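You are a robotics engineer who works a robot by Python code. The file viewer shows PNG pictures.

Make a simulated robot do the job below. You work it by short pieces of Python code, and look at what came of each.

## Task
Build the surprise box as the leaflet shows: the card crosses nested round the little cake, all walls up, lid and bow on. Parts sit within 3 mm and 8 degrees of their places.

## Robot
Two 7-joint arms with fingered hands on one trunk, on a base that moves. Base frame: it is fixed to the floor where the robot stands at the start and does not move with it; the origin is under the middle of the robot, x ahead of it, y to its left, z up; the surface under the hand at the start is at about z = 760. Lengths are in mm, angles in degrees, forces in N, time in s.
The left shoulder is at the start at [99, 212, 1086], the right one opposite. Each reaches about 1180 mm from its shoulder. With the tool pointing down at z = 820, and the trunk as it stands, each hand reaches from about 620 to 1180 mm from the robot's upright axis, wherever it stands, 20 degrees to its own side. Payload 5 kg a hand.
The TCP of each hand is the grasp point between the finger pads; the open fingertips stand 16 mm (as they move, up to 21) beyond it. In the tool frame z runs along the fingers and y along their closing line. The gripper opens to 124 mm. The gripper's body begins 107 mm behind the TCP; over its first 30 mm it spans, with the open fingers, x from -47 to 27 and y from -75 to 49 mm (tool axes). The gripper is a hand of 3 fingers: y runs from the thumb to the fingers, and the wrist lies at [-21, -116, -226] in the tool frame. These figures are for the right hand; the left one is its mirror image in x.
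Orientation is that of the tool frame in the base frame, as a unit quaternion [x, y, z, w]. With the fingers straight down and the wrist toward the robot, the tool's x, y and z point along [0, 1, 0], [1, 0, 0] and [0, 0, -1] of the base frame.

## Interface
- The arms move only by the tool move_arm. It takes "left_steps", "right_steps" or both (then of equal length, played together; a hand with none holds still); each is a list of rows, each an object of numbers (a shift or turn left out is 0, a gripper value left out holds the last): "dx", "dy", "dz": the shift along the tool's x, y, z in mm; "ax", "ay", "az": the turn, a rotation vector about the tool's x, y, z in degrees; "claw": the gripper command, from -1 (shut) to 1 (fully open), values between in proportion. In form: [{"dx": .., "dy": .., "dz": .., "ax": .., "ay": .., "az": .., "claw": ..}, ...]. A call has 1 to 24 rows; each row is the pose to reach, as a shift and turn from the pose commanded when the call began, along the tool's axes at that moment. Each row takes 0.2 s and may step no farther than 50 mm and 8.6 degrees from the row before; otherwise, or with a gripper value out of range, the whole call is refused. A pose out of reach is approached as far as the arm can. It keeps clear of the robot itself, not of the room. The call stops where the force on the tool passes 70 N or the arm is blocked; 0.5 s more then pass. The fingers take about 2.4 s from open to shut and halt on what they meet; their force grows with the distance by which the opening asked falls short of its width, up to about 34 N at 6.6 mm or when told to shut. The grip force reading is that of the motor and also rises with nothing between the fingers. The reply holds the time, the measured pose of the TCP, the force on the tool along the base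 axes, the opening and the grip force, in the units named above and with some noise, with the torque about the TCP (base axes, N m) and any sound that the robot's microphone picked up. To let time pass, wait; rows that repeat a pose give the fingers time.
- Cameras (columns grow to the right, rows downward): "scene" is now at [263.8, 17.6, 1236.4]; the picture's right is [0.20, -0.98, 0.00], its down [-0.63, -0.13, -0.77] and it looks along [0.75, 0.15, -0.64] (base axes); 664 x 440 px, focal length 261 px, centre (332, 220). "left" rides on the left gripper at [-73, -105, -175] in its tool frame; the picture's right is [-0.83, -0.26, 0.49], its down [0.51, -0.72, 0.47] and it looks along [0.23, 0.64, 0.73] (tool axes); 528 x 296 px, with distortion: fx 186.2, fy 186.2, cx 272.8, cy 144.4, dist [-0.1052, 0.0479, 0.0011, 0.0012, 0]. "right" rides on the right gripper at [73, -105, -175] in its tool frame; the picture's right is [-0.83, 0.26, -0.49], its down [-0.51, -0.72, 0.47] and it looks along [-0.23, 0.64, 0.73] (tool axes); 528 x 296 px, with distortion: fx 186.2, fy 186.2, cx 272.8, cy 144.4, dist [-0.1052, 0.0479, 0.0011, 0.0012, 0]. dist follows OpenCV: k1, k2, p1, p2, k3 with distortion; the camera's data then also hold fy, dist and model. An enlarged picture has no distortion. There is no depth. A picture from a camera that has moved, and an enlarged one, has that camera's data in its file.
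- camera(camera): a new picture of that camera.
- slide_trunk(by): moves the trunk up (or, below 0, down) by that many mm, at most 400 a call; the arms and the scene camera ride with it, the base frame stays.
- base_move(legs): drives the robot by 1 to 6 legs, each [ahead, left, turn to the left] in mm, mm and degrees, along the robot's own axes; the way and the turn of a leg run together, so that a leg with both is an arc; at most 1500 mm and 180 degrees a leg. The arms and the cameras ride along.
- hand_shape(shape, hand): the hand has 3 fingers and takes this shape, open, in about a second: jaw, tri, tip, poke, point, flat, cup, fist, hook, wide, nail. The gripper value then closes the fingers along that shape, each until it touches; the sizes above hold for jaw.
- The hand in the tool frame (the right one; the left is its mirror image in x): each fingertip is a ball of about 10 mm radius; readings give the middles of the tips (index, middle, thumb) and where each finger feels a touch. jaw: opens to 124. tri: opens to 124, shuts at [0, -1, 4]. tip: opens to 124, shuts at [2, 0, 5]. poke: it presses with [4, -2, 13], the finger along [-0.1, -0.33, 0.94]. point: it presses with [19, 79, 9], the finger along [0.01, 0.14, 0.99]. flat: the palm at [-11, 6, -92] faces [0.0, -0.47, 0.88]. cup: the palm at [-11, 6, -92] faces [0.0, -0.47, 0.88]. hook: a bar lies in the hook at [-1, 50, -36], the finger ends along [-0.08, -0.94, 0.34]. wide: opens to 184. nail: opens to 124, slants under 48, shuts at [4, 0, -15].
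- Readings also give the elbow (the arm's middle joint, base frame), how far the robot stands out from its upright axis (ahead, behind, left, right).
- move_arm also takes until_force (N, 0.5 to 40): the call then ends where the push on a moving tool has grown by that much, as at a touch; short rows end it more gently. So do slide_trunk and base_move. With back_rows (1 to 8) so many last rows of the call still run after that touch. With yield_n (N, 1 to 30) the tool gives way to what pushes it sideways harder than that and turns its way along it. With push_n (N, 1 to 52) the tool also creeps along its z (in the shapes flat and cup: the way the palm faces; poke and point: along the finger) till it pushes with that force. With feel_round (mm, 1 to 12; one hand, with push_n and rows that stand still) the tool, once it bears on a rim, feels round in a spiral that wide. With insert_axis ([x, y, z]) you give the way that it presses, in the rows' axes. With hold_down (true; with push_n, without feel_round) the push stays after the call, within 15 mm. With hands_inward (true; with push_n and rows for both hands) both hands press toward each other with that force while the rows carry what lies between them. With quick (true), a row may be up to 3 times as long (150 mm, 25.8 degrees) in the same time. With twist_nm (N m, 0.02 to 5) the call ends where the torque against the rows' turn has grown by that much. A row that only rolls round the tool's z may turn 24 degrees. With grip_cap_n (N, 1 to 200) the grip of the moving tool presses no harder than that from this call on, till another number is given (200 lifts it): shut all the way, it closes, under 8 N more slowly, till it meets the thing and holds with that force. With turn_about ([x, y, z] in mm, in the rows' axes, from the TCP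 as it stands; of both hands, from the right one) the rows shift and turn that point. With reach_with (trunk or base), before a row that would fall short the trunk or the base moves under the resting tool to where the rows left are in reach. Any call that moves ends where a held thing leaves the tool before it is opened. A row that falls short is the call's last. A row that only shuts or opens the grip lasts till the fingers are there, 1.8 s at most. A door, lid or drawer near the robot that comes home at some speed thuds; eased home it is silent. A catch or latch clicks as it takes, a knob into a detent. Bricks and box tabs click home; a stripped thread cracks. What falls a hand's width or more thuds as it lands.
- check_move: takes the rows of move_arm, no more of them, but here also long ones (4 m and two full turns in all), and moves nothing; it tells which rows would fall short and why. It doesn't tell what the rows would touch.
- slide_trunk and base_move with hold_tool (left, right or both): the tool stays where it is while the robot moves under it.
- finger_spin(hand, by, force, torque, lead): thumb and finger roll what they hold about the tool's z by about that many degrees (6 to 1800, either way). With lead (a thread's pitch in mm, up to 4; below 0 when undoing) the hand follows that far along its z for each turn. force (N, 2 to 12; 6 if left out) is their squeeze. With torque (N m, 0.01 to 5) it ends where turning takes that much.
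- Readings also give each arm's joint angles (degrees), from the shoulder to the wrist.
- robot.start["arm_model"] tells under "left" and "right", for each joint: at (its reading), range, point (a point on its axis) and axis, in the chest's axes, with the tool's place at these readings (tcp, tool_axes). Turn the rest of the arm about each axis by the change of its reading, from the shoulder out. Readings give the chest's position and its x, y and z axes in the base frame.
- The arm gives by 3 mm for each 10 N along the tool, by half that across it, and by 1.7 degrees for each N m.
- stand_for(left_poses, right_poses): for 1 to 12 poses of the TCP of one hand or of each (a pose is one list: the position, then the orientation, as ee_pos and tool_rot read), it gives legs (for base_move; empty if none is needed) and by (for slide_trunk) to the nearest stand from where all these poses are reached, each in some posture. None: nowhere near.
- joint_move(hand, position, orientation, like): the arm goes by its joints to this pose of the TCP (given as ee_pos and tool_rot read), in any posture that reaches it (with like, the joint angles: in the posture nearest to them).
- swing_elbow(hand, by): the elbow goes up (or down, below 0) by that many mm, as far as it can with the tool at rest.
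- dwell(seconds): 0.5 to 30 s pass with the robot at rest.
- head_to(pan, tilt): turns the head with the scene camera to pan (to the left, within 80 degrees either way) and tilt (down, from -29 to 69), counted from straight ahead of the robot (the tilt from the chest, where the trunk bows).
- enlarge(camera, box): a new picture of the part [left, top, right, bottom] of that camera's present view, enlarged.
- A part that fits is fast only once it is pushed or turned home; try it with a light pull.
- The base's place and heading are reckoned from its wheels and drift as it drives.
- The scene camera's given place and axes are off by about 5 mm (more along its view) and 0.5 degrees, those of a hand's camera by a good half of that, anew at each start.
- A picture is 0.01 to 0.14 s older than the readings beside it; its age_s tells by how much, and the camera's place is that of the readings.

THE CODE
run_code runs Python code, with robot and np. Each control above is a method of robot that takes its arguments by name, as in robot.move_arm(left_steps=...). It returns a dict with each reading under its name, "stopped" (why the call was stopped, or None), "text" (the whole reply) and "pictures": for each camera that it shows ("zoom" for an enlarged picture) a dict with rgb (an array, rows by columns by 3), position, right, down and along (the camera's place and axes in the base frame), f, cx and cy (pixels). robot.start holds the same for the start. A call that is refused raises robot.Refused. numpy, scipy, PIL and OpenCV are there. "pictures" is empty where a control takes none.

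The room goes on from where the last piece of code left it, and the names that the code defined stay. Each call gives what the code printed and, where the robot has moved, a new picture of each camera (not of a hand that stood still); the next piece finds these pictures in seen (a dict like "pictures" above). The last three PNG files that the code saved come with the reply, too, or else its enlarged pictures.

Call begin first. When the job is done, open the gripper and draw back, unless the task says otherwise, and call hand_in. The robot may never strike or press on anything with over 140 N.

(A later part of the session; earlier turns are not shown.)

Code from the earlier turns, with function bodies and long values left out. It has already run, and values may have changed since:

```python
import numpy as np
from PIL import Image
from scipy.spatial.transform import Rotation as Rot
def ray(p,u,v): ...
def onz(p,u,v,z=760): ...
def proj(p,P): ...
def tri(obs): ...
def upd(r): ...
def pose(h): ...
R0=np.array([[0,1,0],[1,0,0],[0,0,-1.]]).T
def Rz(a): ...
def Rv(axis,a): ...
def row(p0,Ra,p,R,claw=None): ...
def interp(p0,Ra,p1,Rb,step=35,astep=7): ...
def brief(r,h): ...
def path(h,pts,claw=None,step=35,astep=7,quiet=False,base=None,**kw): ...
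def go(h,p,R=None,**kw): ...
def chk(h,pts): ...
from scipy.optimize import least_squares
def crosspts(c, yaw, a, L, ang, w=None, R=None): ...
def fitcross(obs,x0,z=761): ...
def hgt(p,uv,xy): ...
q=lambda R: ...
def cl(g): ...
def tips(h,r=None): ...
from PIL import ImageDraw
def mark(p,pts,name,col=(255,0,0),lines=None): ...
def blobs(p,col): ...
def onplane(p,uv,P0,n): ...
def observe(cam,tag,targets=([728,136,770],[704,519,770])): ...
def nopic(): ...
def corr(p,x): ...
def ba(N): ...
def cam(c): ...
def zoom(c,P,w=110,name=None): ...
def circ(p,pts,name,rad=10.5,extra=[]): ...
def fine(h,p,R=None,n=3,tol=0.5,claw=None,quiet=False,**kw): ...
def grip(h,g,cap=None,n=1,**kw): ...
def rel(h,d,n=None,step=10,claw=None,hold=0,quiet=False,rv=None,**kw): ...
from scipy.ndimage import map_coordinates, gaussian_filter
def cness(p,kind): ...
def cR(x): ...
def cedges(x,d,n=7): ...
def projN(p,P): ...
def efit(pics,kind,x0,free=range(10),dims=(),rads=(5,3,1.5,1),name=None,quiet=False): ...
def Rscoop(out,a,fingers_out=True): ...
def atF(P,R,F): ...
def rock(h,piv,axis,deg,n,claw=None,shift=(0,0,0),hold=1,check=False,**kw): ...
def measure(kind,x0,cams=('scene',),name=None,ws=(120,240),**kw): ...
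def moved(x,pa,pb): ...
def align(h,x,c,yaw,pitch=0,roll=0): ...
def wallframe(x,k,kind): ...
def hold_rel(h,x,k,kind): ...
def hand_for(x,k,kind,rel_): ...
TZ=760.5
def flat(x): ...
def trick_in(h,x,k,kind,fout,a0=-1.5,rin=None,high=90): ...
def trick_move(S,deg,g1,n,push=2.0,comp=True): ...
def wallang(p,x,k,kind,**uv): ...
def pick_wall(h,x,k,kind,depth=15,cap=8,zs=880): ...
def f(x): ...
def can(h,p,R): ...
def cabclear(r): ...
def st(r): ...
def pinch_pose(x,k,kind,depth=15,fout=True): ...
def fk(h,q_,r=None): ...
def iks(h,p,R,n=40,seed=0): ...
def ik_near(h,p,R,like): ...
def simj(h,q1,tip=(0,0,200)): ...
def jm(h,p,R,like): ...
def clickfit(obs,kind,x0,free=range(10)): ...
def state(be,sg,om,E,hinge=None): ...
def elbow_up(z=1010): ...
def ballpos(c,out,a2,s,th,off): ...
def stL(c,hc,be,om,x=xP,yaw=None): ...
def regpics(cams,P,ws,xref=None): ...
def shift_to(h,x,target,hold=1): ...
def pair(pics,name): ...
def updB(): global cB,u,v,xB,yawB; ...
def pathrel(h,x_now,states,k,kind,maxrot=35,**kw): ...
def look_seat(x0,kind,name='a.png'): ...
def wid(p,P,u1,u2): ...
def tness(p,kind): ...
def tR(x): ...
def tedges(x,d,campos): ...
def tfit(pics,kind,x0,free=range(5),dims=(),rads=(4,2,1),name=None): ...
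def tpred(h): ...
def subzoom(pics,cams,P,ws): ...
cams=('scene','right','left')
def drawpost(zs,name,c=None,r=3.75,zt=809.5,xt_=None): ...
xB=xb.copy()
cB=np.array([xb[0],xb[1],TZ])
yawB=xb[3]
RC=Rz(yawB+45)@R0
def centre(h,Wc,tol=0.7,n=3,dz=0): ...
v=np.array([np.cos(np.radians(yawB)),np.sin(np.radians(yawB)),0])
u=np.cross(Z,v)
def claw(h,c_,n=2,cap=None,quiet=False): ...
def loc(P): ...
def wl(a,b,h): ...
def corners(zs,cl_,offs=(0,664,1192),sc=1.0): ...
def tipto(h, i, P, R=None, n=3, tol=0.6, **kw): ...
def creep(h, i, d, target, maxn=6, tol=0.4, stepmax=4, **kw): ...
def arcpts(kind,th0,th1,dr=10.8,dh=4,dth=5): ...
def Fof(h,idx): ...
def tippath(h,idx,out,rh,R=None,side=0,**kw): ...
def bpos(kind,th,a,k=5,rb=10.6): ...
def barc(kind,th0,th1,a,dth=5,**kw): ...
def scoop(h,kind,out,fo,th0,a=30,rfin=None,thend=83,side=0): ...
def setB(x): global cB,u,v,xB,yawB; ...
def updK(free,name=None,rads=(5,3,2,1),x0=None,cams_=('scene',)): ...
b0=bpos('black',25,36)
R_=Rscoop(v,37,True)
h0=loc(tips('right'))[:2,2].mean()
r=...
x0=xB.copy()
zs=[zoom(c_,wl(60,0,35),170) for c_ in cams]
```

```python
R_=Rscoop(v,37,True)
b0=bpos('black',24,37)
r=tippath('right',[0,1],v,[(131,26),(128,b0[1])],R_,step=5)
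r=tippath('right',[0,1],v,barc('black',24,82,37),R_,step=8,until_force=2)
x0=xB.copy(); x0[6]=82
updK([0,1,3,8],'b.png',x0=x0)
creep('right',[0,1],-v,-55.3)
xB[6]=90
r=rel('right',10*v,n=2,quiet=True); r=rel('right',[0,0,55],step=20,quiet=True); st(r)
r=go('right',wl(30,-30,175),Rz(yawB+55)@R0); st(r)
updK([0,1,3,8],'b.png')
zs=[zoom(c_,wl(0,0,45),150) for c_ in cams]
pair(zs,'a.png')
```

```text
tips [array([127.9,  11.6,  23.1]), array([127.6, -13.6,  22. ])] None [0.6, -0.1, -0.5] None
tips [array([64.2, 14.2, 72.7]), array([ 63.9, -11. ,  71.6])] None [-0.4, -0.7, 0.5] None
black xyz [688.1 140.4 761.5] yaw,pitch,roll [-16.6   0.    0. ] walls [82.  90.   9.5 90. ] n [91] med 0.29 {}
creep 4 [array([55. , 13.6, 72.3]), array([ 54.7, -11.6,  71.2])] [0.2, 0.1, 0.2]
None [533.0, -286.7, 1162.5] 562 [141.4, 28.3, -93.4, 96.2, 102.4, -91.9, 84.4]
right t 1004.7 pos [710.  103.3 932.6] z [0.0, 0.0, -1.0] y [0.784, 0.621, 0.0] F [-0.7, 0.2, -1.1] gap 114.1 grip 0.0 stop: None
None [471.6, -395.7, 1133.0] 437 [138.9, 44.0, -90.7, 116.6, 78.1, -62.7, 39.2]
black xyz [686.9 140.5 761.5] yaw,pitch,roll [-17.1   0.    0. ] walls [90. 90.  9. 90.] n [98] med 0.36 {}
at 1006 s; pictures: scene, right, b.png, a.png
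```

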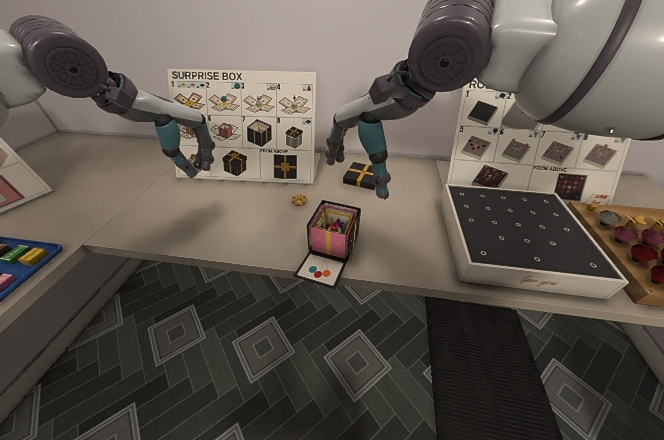

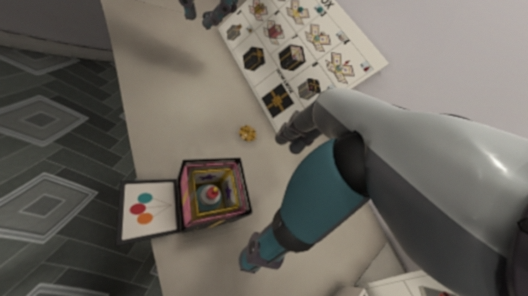

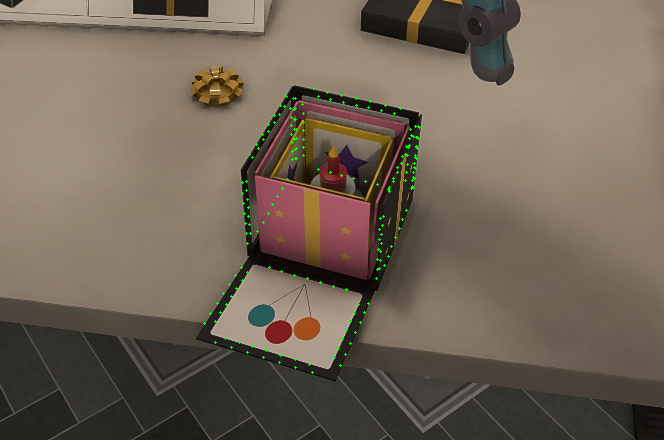

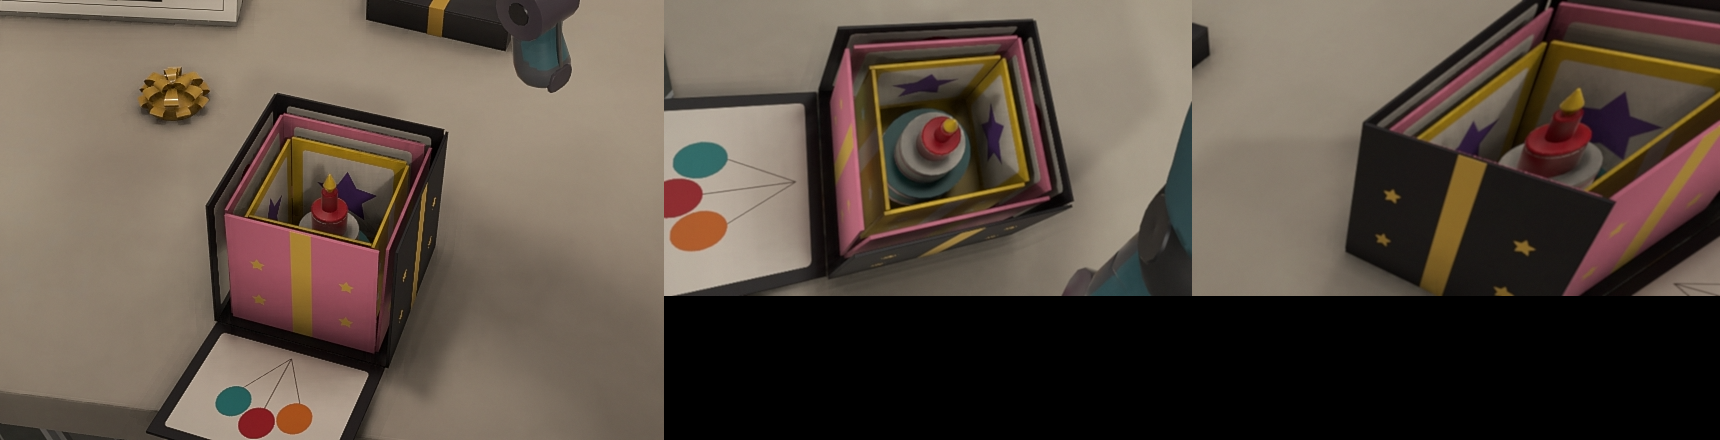

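```python
R_=Rz(15)@Rscoop(-v,38,False)
F=Fof('right',2)
print(can('right',wl(-140,0,9)-R_@F,R_))
r=tippath('right',[2],-v,[(142,115)],R_); st(r)
r=tippath('right',[2],-v,[(141,35)],R_,step=20,until_force=4); st(r)
r=tippath('right',[2],-v,[(140,8)],R_,step=5,until_force=2); st(r)
print(loc(tips('right')))
zs=[zoom(c_,wl(-70,0,45),220) for c_ in cams]
pair(zs,'a.png')
```

```text
every row is in reach
tips [array([-140.9,    0.2,  117.5])] None [-0.3, -0.1, -0.4] None
None [556.5, -216.4, 1158.5] 630 [140.5, 19.6, -105.1, 141.5, 25.2, -115.0, 116.7]
tips [array([-141.6,   -0.6,   33.7])] None [-0.7, 0.1, 0.5] None
None [574.7, -191.5, 1119.0] 652 [136.7, 16.0, -116.2, 139.4, 17.7, -115.3, 124.0]
tips [array([-141.7,   -1.8,   10.1])] None [-0.1, 0.0, -0.4] None
None [574.3, -184.8, 1105.0] 657 [135.1, 15.2, -119.0, 138.3, 15.1, -114.9, 124.9]
[[ -34.1   37.7   97.4]
 [ -27.9   13.6   97. ]
 [-141.7   -1.8   10.1]]
at 1018 s; pictures: scene, right, a.png
```

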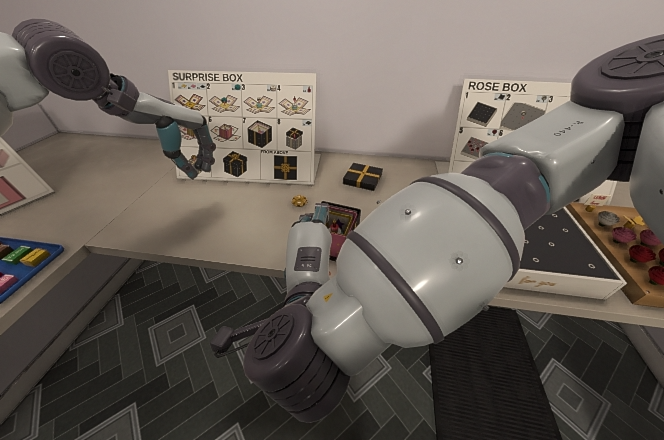

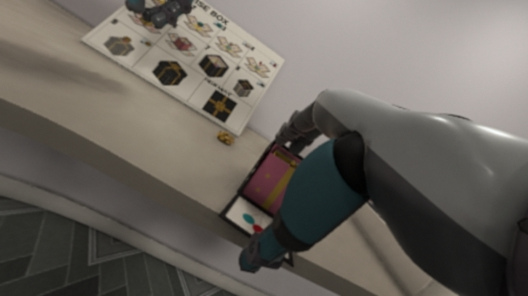

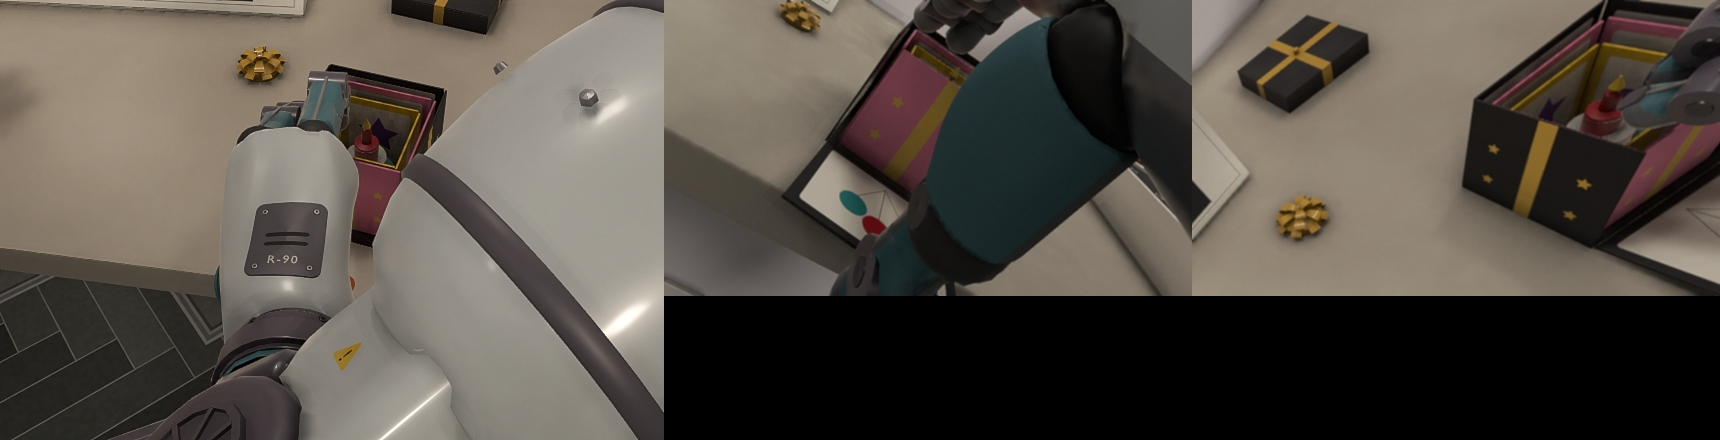

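```python
r=tippath('right',[2],-v,[(134,7.5),(131,8),(128,11),(125,15),(122,19.5),(119.5,23)],R_,step=2.5,until_force=3)
zs=[zoom(c_,wl(-70,0,35),200) for c_ in ('right','left')]
pair(zs,'b.png')
if not r['stopped']:
    r=tippath('right',[2],-v,[(a-4,b) for a,b in barc('black',27,80,38)],R_,step=8,until_force=2); st(r)
    r=rel('right',-10*v,n=2,quiet=True); r=rel('right',[0,0,60],step=20,quiet=True); st(r)
    r=go('right',wl(30,-30,175),Rz(yawB+55)@R0); st(r)
zs=[zoom(c_,wl(0,0,45),150) for c_ in cams]
pair(zs,'a.png')
```

```text
tips [array([-118.7,    2. ,   21.5])] None [-0.1, -0.2, -1.4] [None, None, [-2.4, -61.4, 3.5]]
tips [array([-63. ,  -0.7,  73.4])] None [-0.1, 0.8, 0.9] None
None [542.2, -248.6, 1167.5] 599 [142.0, 23.4, -115.8, 134.7, 18.4, -102.4, 118.7]
None [531.2, -254.4, 1203.2] 591 [146.4, 24.4, -110.4, 136.8, 25.4, -103.0, 116.1]
right t 1032.5 pos [708.2 104.3 933.2] z [-0.003, 0.004, -1.0] y [0.787, 0.616, 0.0] F [0.3, 0.7, -0.5] gap 114.1 grip 0.0 stop: None
None [451.8, -385.2, 1213.8] 440 [151.6, 42.4, -107.3, 117.0, 81.8, -51.9, 42.4]
at 1033 s; pictures: scene, right, b.png, a.png
```

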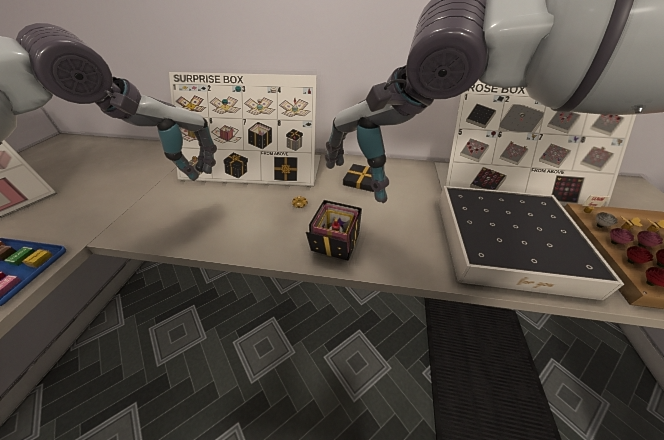

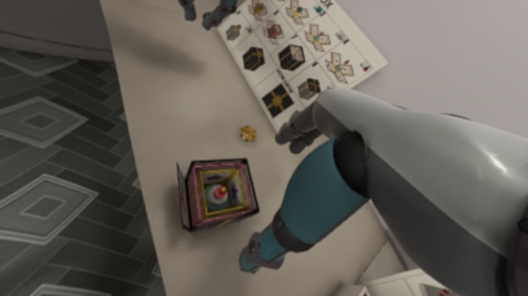

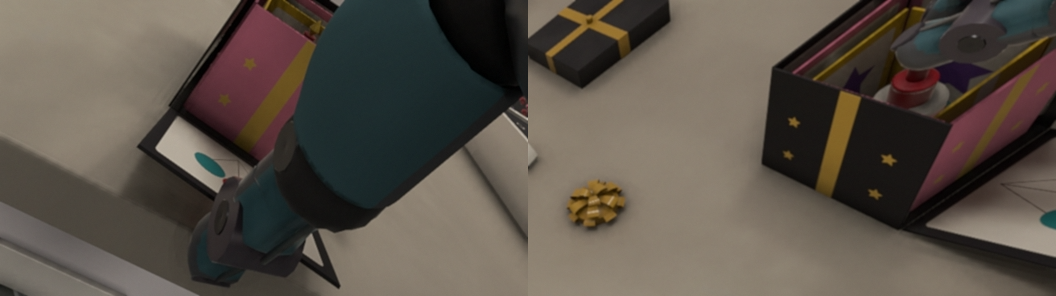

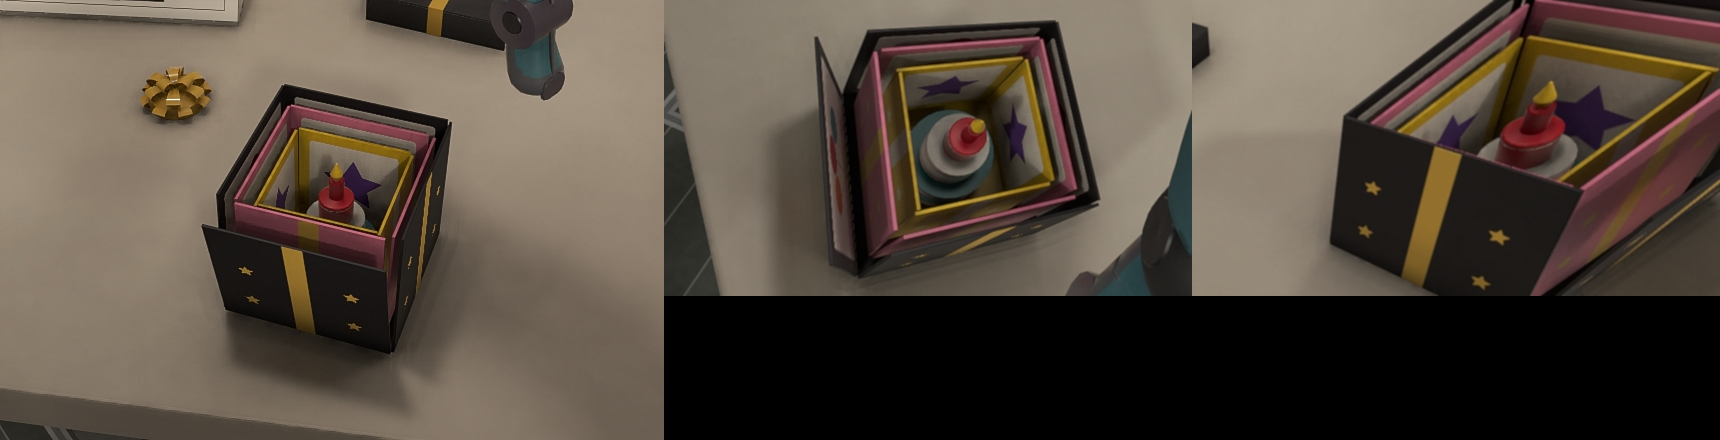

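```python
K=corners(zs,[[(217,193),(867,30),(1581,186)],[(283,85),(1056,21),(1342,116)],[(402,235),(889,262),None],[(452,121),(1099,205),None],[(337,162),(985,120),(1552,80)],[(202,224),(816,37),None],[(386,268),(830,267),None]])
print(loc(onz(zs[0],226,309,TZ+0.5)),loc(onz(zs[0],391,353,TZ+0.5)),loc(onz(zs[2],1331-1192,242,TZ+0.5)))
for a,b in [(217,193),(283,85),(402,235),(452,121)]: print(loc(onz(zs[0],a,b,TZ+79.8)))
print(loc(onz(zs[0],337,162,TZ+75)))
```

```text
[-32.2  44.4  78.3] [0.9, 0.7, 0.4]
[56.4 45.5 77.1] [0.9, 0.8, 0.1]
[-32.5 -47.1  81.4] [1.8, 1.8]
[ 56.4 -45.5  78.5] [0.4, 0.4]
[12.3  0.4 73.5] [0.6, 1.3, 1.2]
[-50.9  44.3  74.4] [0.9, 0.9]
[-50.8 -44.6  77.4] [1.0, 1.0]
[[-36.3  43.5   0.5]] [[-35.  -44.6   0.5]] [[53.  47.3  0.5]]
[[-34.2  44.5  79.8]]
[[53.3 45.1 79.8]]
[[-31.2 -45.   79.8]]
[[ 54.8 -45.4  79.8]]
[[10.8  0.6 75. ]]
at 1033 s; pictures: none, as the robot has not moved
```

```python
x=xB.copy(); x[:2]+=(10.8*v+0.2*u)[:2]; x[3]=-16.7; x[6:]=[90,90,78,90]; setB(x)
R_=Rz(20)@Rscoop(-v,15,False)
r=tippath('right',[2],-v,[(80,125)],R_); st(r)
r=tippath('right',[2],-v,[(78,73)],R_,step=12,until_force=2)
r=tippath('right',[2],-v,[(62,75)],R_,step=5,until_force=2)
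creep('right',[2],v,-55.3)
r=rel('right',-8*v,n=2,quiet=True); r=rel('right',[0,0,50],step=20,quiet=True)
r=go('right',wl(30,-30,175),Rz(yawB+55)@R0); st(r)
zs=[zoom(c_,wl(0,0,55),130) for c_ in cams]
pair(zs,'a.png')
```

```text
tips [array([-77.7,  -0.9, 124.7])] None [0.4, 1.3, 0.1] None
None [510.1, -294.4, 1219.3] 546 [149.4, 29.1, -108.7, 127.5, 47.7, -79.5, 103.8]
tips [array([-77.8,  -2. ,  75.8])] None [0.0, 0.5, -0.2] None
tips [array([-61.8,   0.1,  72.7])] None [0.8, -1.2, -0.5] None
creep 3 [array([-55. ,   3.1,  72. ])] [-0.8, -0.8, 0.5]
right t 1049.0 pos [717.5  99.3 935.5] z [-0.007, 0.003, -1.0] y [0.784, 0.621, -0.003] F [-0.4, 1.1, 0.3] gap 114.1 grip 0.0 stop: None
None [453.2, -392.0, 1201.2] 434 [150.4, 42.7, -105.4, 115.2, 83.3, -52.8, 39.5]
at 1050 s; pictures: scene, right, a.png
```

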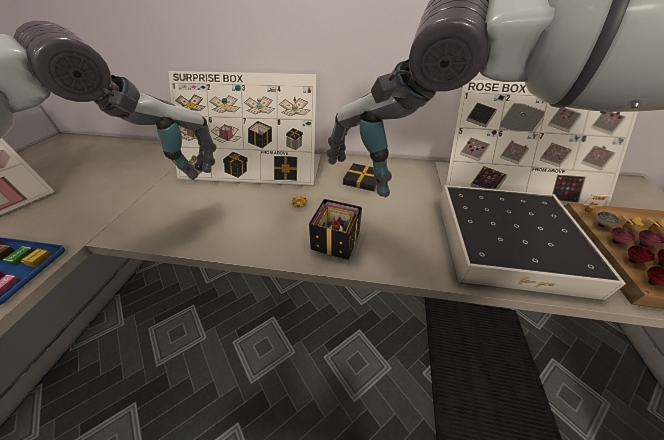

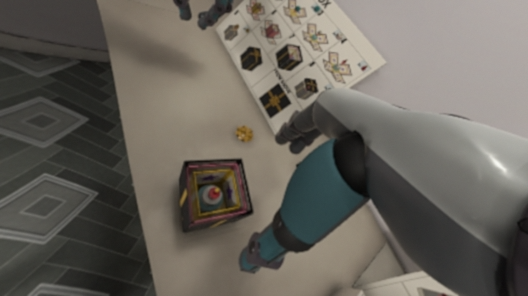

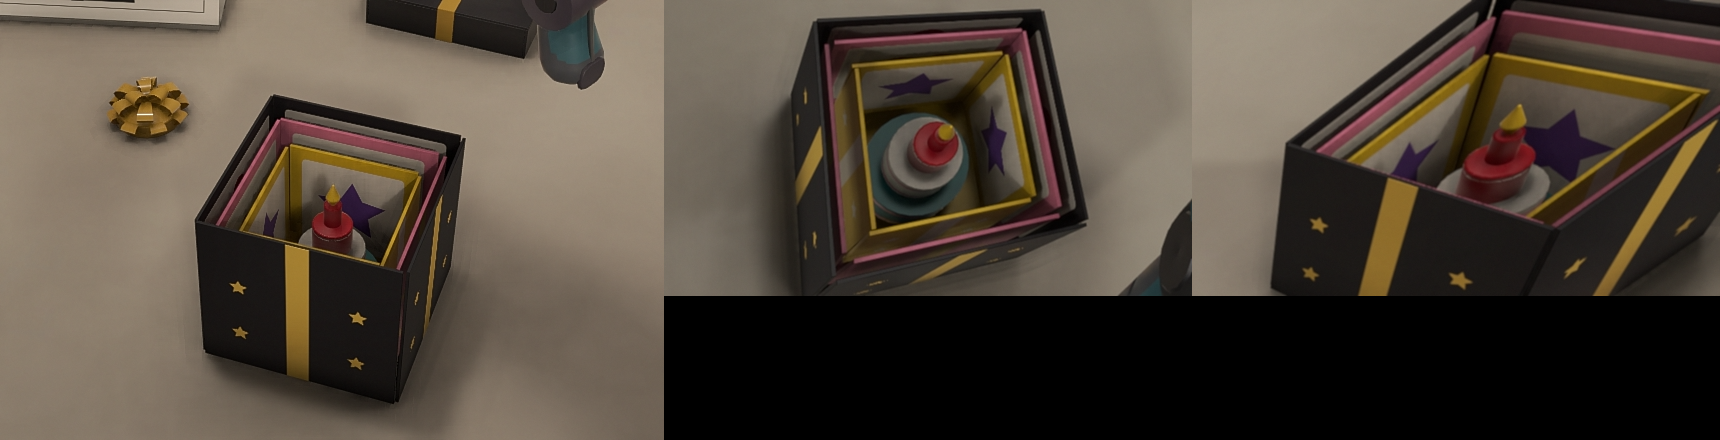

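```python
def big(p,s=2): return {'rgb':np.array(Image.fromarray(p['rgb']).resize((p['rgb'].shape[1]*s,p['rgb'].shape[0]*s),Image.LANCZOS))}
def gam(p,g=0.55): return dict(p,rgb=(255*(p['rgb']/255.)**g).astype(np.uint8))
za=zoom('scene',wl(0,0,60),85); zb=zoom('right',wl(0,0,78),125)
Image.fromarray(big(gam(za))['rgb']).save('a.png'); Image.fromarray(big(gam(zb),3)['rgb']).save('b.png')
Lc=np.array([950,65,780.])
zc=zoom('scene',Lc,85); Image.fromarray(big(gam(zc))['rgb']).save('c.png')
```

```text
at 1054 s; pictures: a.png, b.png, c.png
```

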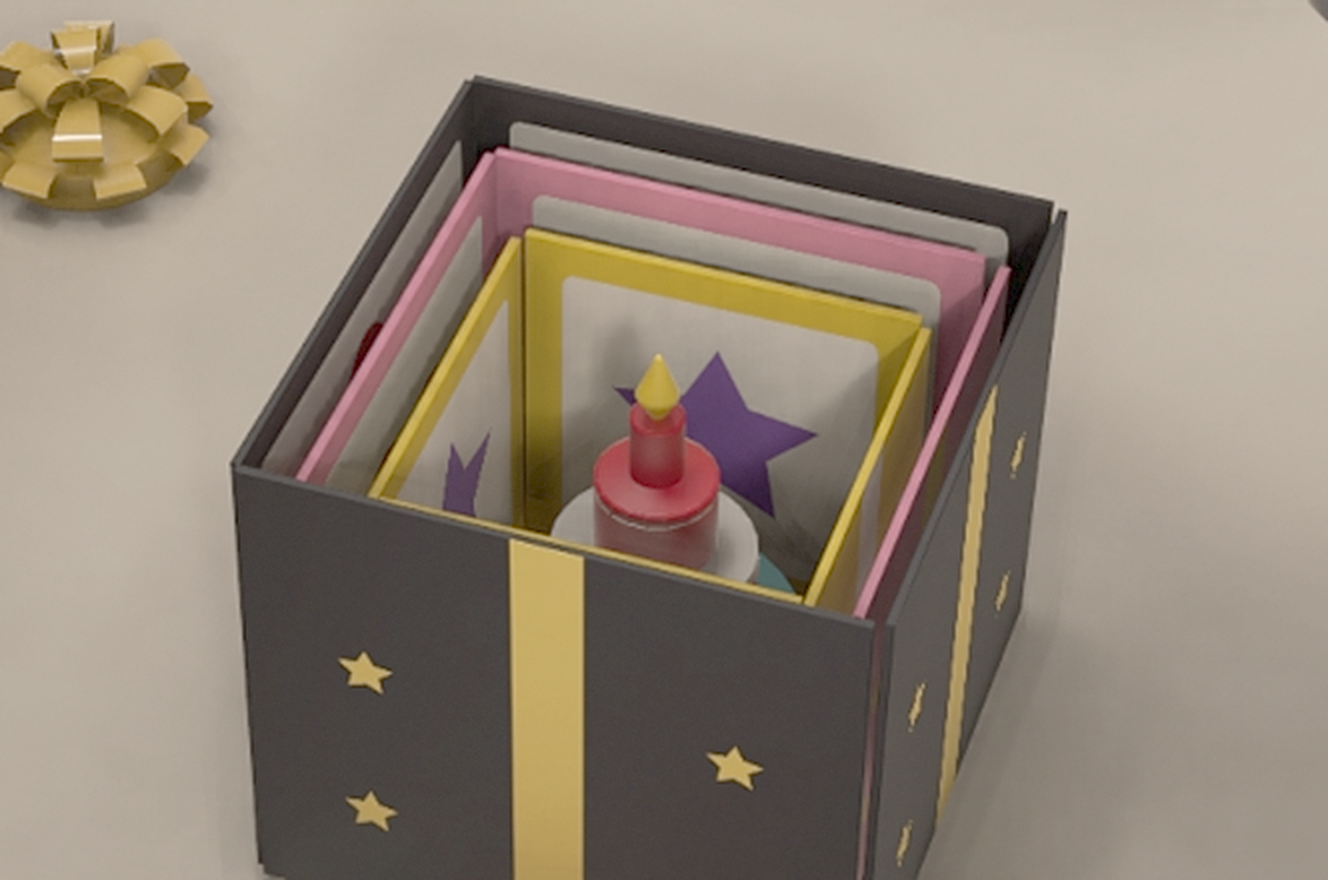

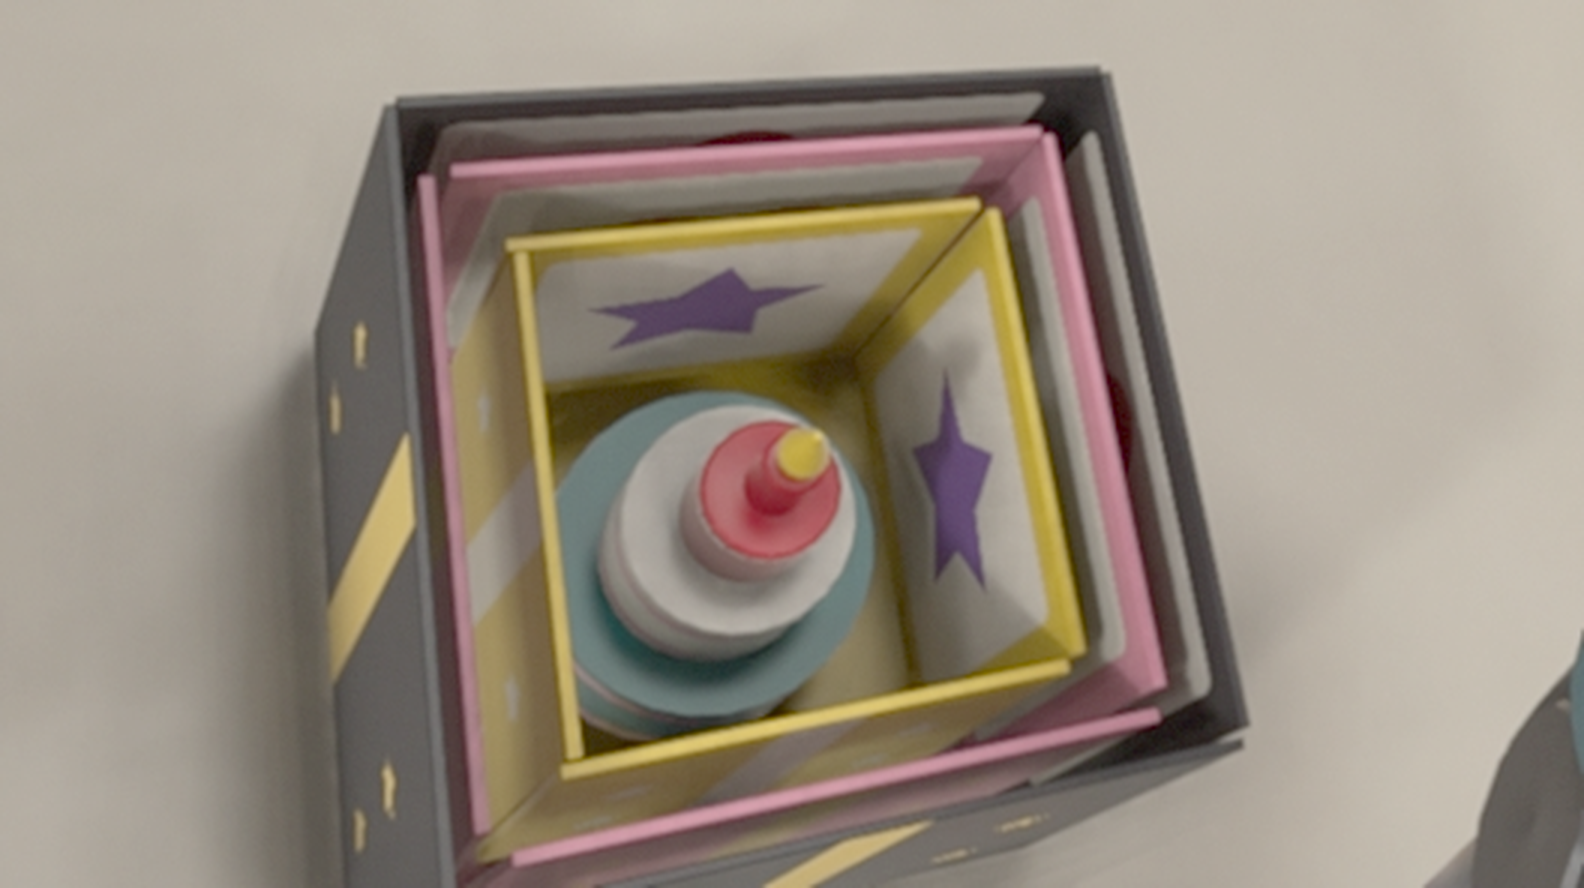

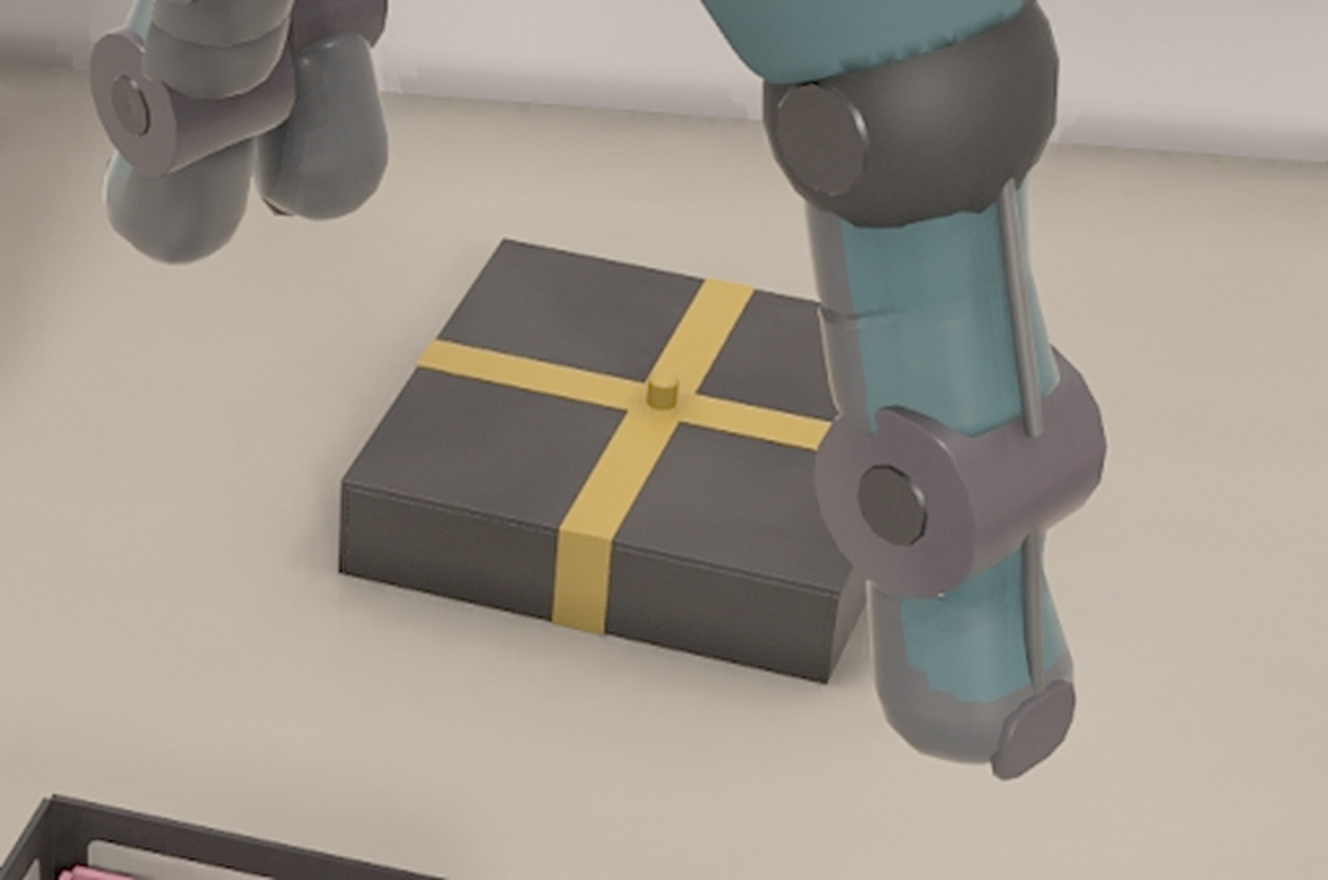

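```python
for nm,(a,b) in dict(farL=(476,75),farR=(1054,202),rightF=(1068,211),rightN=(895,628),nearR=(873,626),nearL=(232,469),leftN=(232,463),leftF=(467,81)).items():
    print(nm,loc(onz(za,a/2,b/2,TZ+79.8))[0])
print('flame',loc(onz(za,658/2,354/2,TZ+75)))
b1=onz(zc,339/2,572/2,TZ); b2=onz(zc,827/2,684/2,TZ); print(b1,b2,np.linalg.norm(b1-b2),np.degrees(np.arctan2(*(b1-b2)[[1,0]]))-90)
for hh in (22,23,24,25):
    t1=onz(zc,342/2,481/2,TZ+hh); t2=onz(zc,838/2,586/2,TZ+hh); t0=onz(zc,504/2,238/2,TZ+hh); print(hh,t1,t2,t0,np.linalg.norm(t1-t2).round(1),np.linalg.norm(t1-t0).round(1),onz(zc,661/2,402/2,TZ+hh))
```

```text
farL [45.3 44.  79.8]
farR [ 45.1 -43.8  79.8]
rightF [ 43.8 -46.2  79.8]
rightN [-44.4 -46.3  79.8]
nearR [-45.  -43.6  79.8]
nearL [-45.2  44.4  79.8]
leftN [-44.1  44.9  79.8]
leftF [43.5 44.8 79.8]
flame [[ 0.5  0.5 75. ]]
[929.6 125.1 760.5] [897.6  34.  760.5] 96.57563591321762 -19.372622019305112
22 [927.5 125.2 782.5] [897.4  34.4 782.5] [1019.    93.4  782.5] 95.6 96.9 [958.2  64.  782.5]
23 [926.  125.2 783.5] [896.   34.6 783.5] [1017.3   93.5  783.5] 95.4 96.7 [956.6  64.1 783.5]
24 [924.4 125.2 784.5] [894.5  34.9 784.5] [1015.5   93.6  784.5] 95.1 96.4 [955.   64.3 784.5]
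25 [922.9 125.2 785.5] [893.   35.1 785.5] [1013.8   93.7  785.5] 94.9 96.2 [953.4  64.4 785.5]
at 1054 s; pictures: none, as the robot has not moved
```

```python
R_=Rscoop(-u,15,False)
r=tippath('right',[2],-u,[(68,125)],R_); st(r)
r=tippath('right',[2],-u,[(64,73)],R_,step=12,until_force=2)
creep('right',[2],u,-54.2)
za=zoom('scene',wl(0,0,60),85); Image.fromarray(big(gam(za))['rgb']).save('a.png')
```

```text
tips [array([  2.6, -65.8, 126.8])] None [-0.6, -0.3, 0.4] None
None [448.5, -416.5, 1111.1] 409 [135.5, 47.2, -96.0, 113.1, 105.6, -36.2, -13.9]
tips [array([ -3.3, -64.5,  71.8])] None [-0.2, 0.3, -0.3] None
creep 3 [array([ -0.5, -54.2,  72.5])] [0.8, -0.6, -0.2]
at 1062 s; pictures: scene, right, a.png
```

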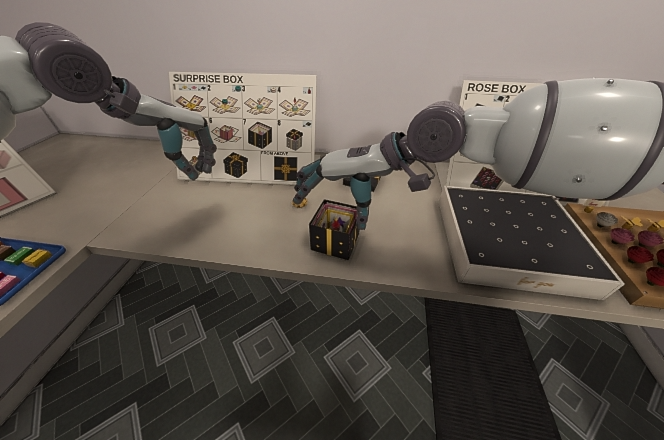

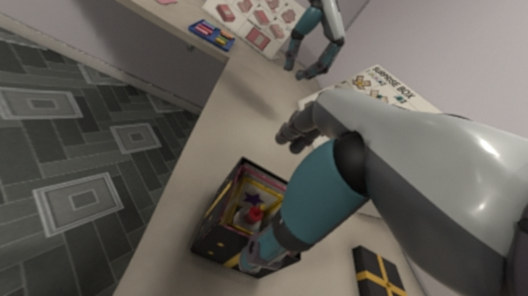

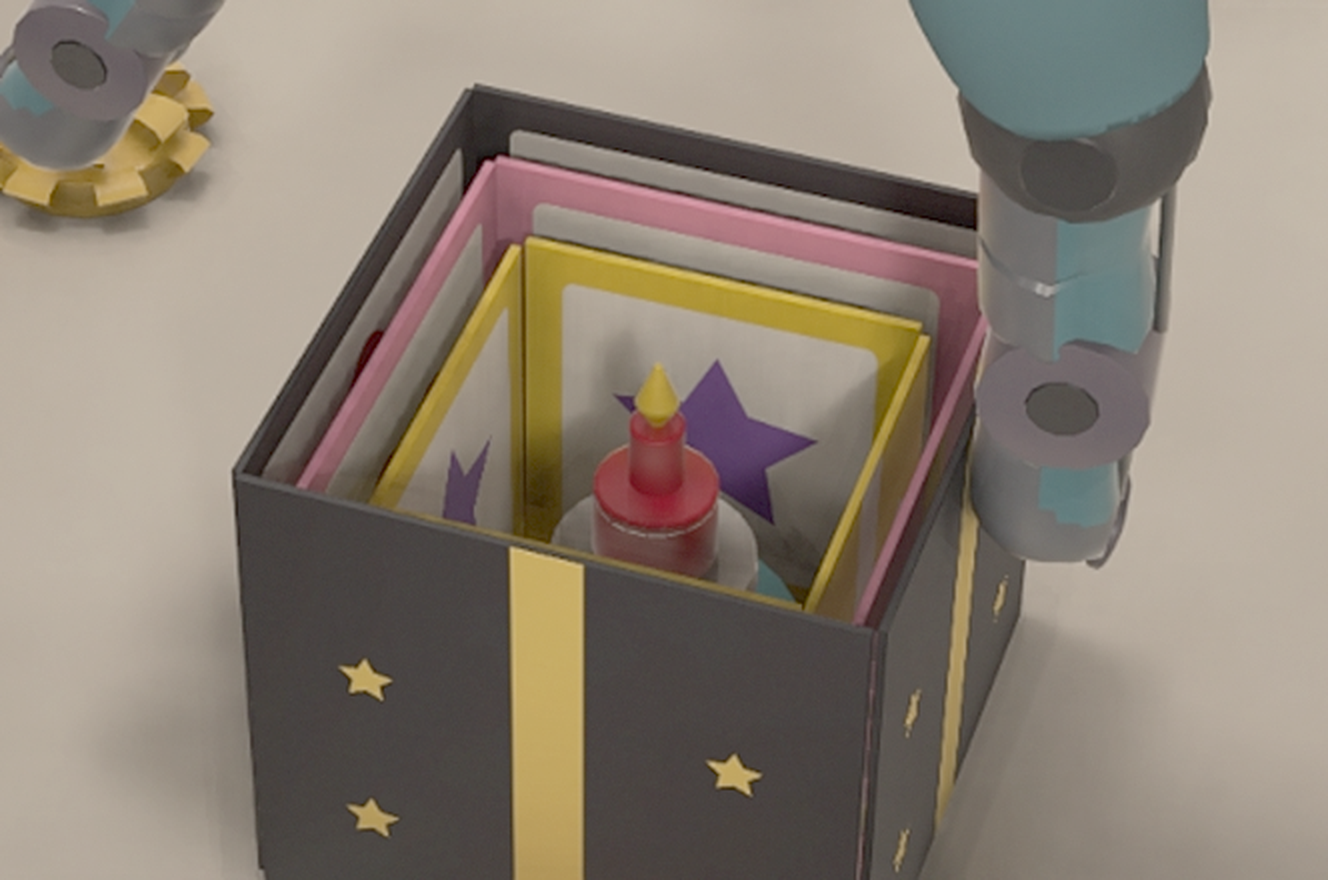

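```python
BD={'lid':dict(a=96.4,h=21.5,s=10.0,top=True),'box':dict(a=90.2,h=79.8,s=10.0,top=False)}
def bR(x): return Rz(x[3])@Rot.from_rotvec(np.radians([x[4],x[5],0])).as_matrix()
def bedges(x,d,campos,key=None):
    # x = top centre xyz, yaw, tilt x, tilt y ; returns samples (P,t,n) with n pointing from dark to bright
    M=bR(x); a=d['a']/2; h=d['h']; s=d['s']/2; E=[]
    N=[np.array(n,float) for n in ([1,0,0],[0,1,0],[-1,0,0],[0,-1,0])]; z=np.array([0,0,1.])
    if key is None:
        e=M.T@(campos-x[:3]); key=[e@n>a+3 for n in N]
    for i,n in enumerate(N):
        t=N[(i+1)%4]
        if key[i]:
            for k in np.linspace(-0.9,0.9,12):
                if abs(k*a)>s+2: E.append((n*a+t*k*a-z*h,t,-z))
            for k in np.linspace(0.15,0.85,4 if d['top'] else 8):
                for sg in (-1,1): E.append((n*a+t*sg*s-z*h*k,z,-sg*t))
        else:
            for k in np.linspace(-0.9,0.9,12):
                if abs(k*a)>s+2: E.append((n*a+t*k*a,t,n))
        j=(i+1)%4
        if key[i]!=key[j]:
            o=t if key[i] else n
            for k in np.linspace(0.15,0.85,4 if d['top'] else 8): E.append((n*a+t*a-z*h*k,z,o))
        if d['top']:
            for k in np.linspace(0.3,0.92,6):
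                for sg in (-1,1): E.append((n*a*k+t*sg*s,n,-sg*t))
    E=np.array(E); return np.stack([x[:3]+E[:,0]@M.T,E[:,1]@M.T,E[:,2]@M.T],1),key
def bfit(pics,kind,x0,free=range(6),dims=(),rads=(4,2,1),name=None,quiet=False,hmin=0):
    x=np.array(x0,float); d=dict(BD[kind]); free=list(free); C=[p['rgb'].astype(float)[...,:2].mean(2) for p in pics]
    for rad in rads:
        M=[]
        for p,c in zip(pics,C):
            E,key=bedges(x,d,p['position']); uv=projN(p,E[:,0]); t=projN(p,E[:,0]+E[:,1])-uv; o=projN(p,E[:,0]+E[:,2])-uv
            nn=np.stack([-t[:,1],t[:,0]],1); nn/=np.linalg.norm(nn,axis=1)[:,None]; nn*=np.sign((nn*o).sum(1))[:,None]
            sc=p['f']/((x[:3]-p['position'])@p['along']); W_=rad*sc+1; ss=np.arange(-W_-3,W_+3.01,0.5); S=uv[:,None]+ss[None,:,None]*nn[:,None]
            V=map_coordinates(c,[S[...,1],S[...,0]],order=1,cval=np.nan); idx=[];tg=[]
            for i in range(len(E)):
                w=V[i]
                if np.isnan(w).any(): continue
                g=w[8:]-w[:-8]; sg_=ss[4:-4]; ok=(abs(sg_)<=W_)&(g>22)&(w[:-8]<62)
                if not ok.any(): continue
                j=np.argmax(np.where(ok,g*(1-0.3*abs(sg_)/W_),-1)); lo,hi=w[max(0,j-1)],w[min(len(w)-1,j+9)]; m_=(lo+hi)/2
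                k=[k for k in range(j,j+8) if w[k]<m_<=w[k+1]]
                if not k: continue
                k=k[0]; s_=ss[k]+0.5*(m_-w[k])/(w[k+1]-w[k]); idx.append(i); tg.append(uv[i]+nn[i]*s_)
            if idx: M.append((p,np.array(idx),np.array(tg),nn[idx],sc,key))
        def f(y):
            xx=x.copy(); xx[free]=y[:len(free)]; dd=dict(d); dd.update({k:y[len(free)+i] for i,k in enumerate(dims)})
            dk=dict(dd); 
            return np.concatenate([((projN(p,bedges(xx,dd,p['position'],key)[0][idx,0])-tg)*nn).sum(1)/sc for p,idx,tg,nn,sc,key in M]+[(y[:len(free)]-np.array(x0)[free])*0.03])
        s=least_squares(f,np.concatenate([x[free],[d[k] for k in dims]]),loss='cauchy',f_scale=max(0.3,rad/4))
        x[free]=s.x[:len(free)]; d.update({k:s.x[len(free)+i] for i,k in enumerate(dims)})
    if not quiet: print(kind,'top',x[:3],'yaw,tilt',x[3:],'n',[len(m[1]) for m in M],'med',np.median(abs(s.fun)).round(2),{k:round(float(d[k]),2) for k in dims})
    if name:
        out=[]
        for p in pics:
            im=Image.fromarray(gam(p,0.7)['rgb']); dr=ImageDraw.Draw(im)
            for u_,v_ in projN(p,bedges(x,d,p['position'])[0][:,0]): dr.ellipse([u_-1,v_-1,u_+1,v_+1],fill=(0,255,0))
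            out.append({'rgb':np.array(im)})
        pair(out,name)
    return x,d
r=rel('right',-8*u,n=2,quiet=True); r=rel('right',[0,0,60],step=20,quiet=True)
RL=Rz(71)@R0
print(can('right',np.array([958,64,778.]),RL))
r=go('right',np.array([950,64,890.]),RL); st(r)
xL0=np.array([958.5,64,TZ+21.5,-19.3,0,0])
zs=[zoom(c_,xL0[:3],130) for c_ in cams]
xL,dL=bfit(zs,'lid',xL0,free=[0,1,2,3],dims=('a','h','s'),name='a.png')
for z_ in zs: bfit([z_],'lid',np.r_[xL[:2],TZ+dL['h'],xL[3:]],free=[0,1,3])
zb=[zoom(c_,wl(0,0,45),170) for c_ in cams]
xX,dX=bfit(zb,'box',np.r_[cB[:2],TZ+79.8,yawB,0,0],free=[0,1,2,3],dims=('a','h','s'),name='b.png')
for z_ in zb: bfit([z_],'box',np.r_[cB[:2],TZ+79.8,yawB,0,0],free=[0,1,3])
```

```text
every row is in reach
right t 1069.4 pos [950.9  60.5 889.7] z [0.004, -0.001, -1.0] y [0.335, 0.942, 0.001] F [-0.1, -0.3, 0.1] gap 114.1 grip 0.1 stop: None
None [546.7, -273.6, 1098.7] 579 [131.3, 26.7, -92.1, 60.9, 117.2, -62.4, -42.1]
lid top [961.6  63.7 780.7] yaw,tilt [-19.3   0.    0. ] n [111, 92, 112] med 0.25 {'a': 96.53, 'h': 21.99, 's': 10.38}
lid top [958.4  64.1 782.5] yaw,tilt [-19.2   0.    0. ] n [111] med 0.08 {}
lid top [961.5  63.4 782.5] yaw,tilt [-19.1   0.    0. ] n [91] med 0.09 {}
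lid top [958.8  66.  782.5] yaw,tilt [-19.3   0.    0. ] n [112] med 0.27 {}
box top [698.8 138.1 838.3] yaw,tilt [-16.6   0.    0. ] n [88, 34, 57] med 0.17 {'a': 90.93, 'h': 79.59, 's': 10.39}
box top [697.2 137.8 840.3] yaw,tilt [-16.8   0.    0. ] n [88] med 0.17 {}
box top [700.7 135.8 840.3] yaw,tilt [-15.   0.   0.] n [34] med 0.15 {}
box top [698.1 140.2 840.3] yaw,tilt [-17.1   0.    0. ] n [57] med 0.16 {}
at 1073 s; pictures: scene, right, a.png, b.png
```

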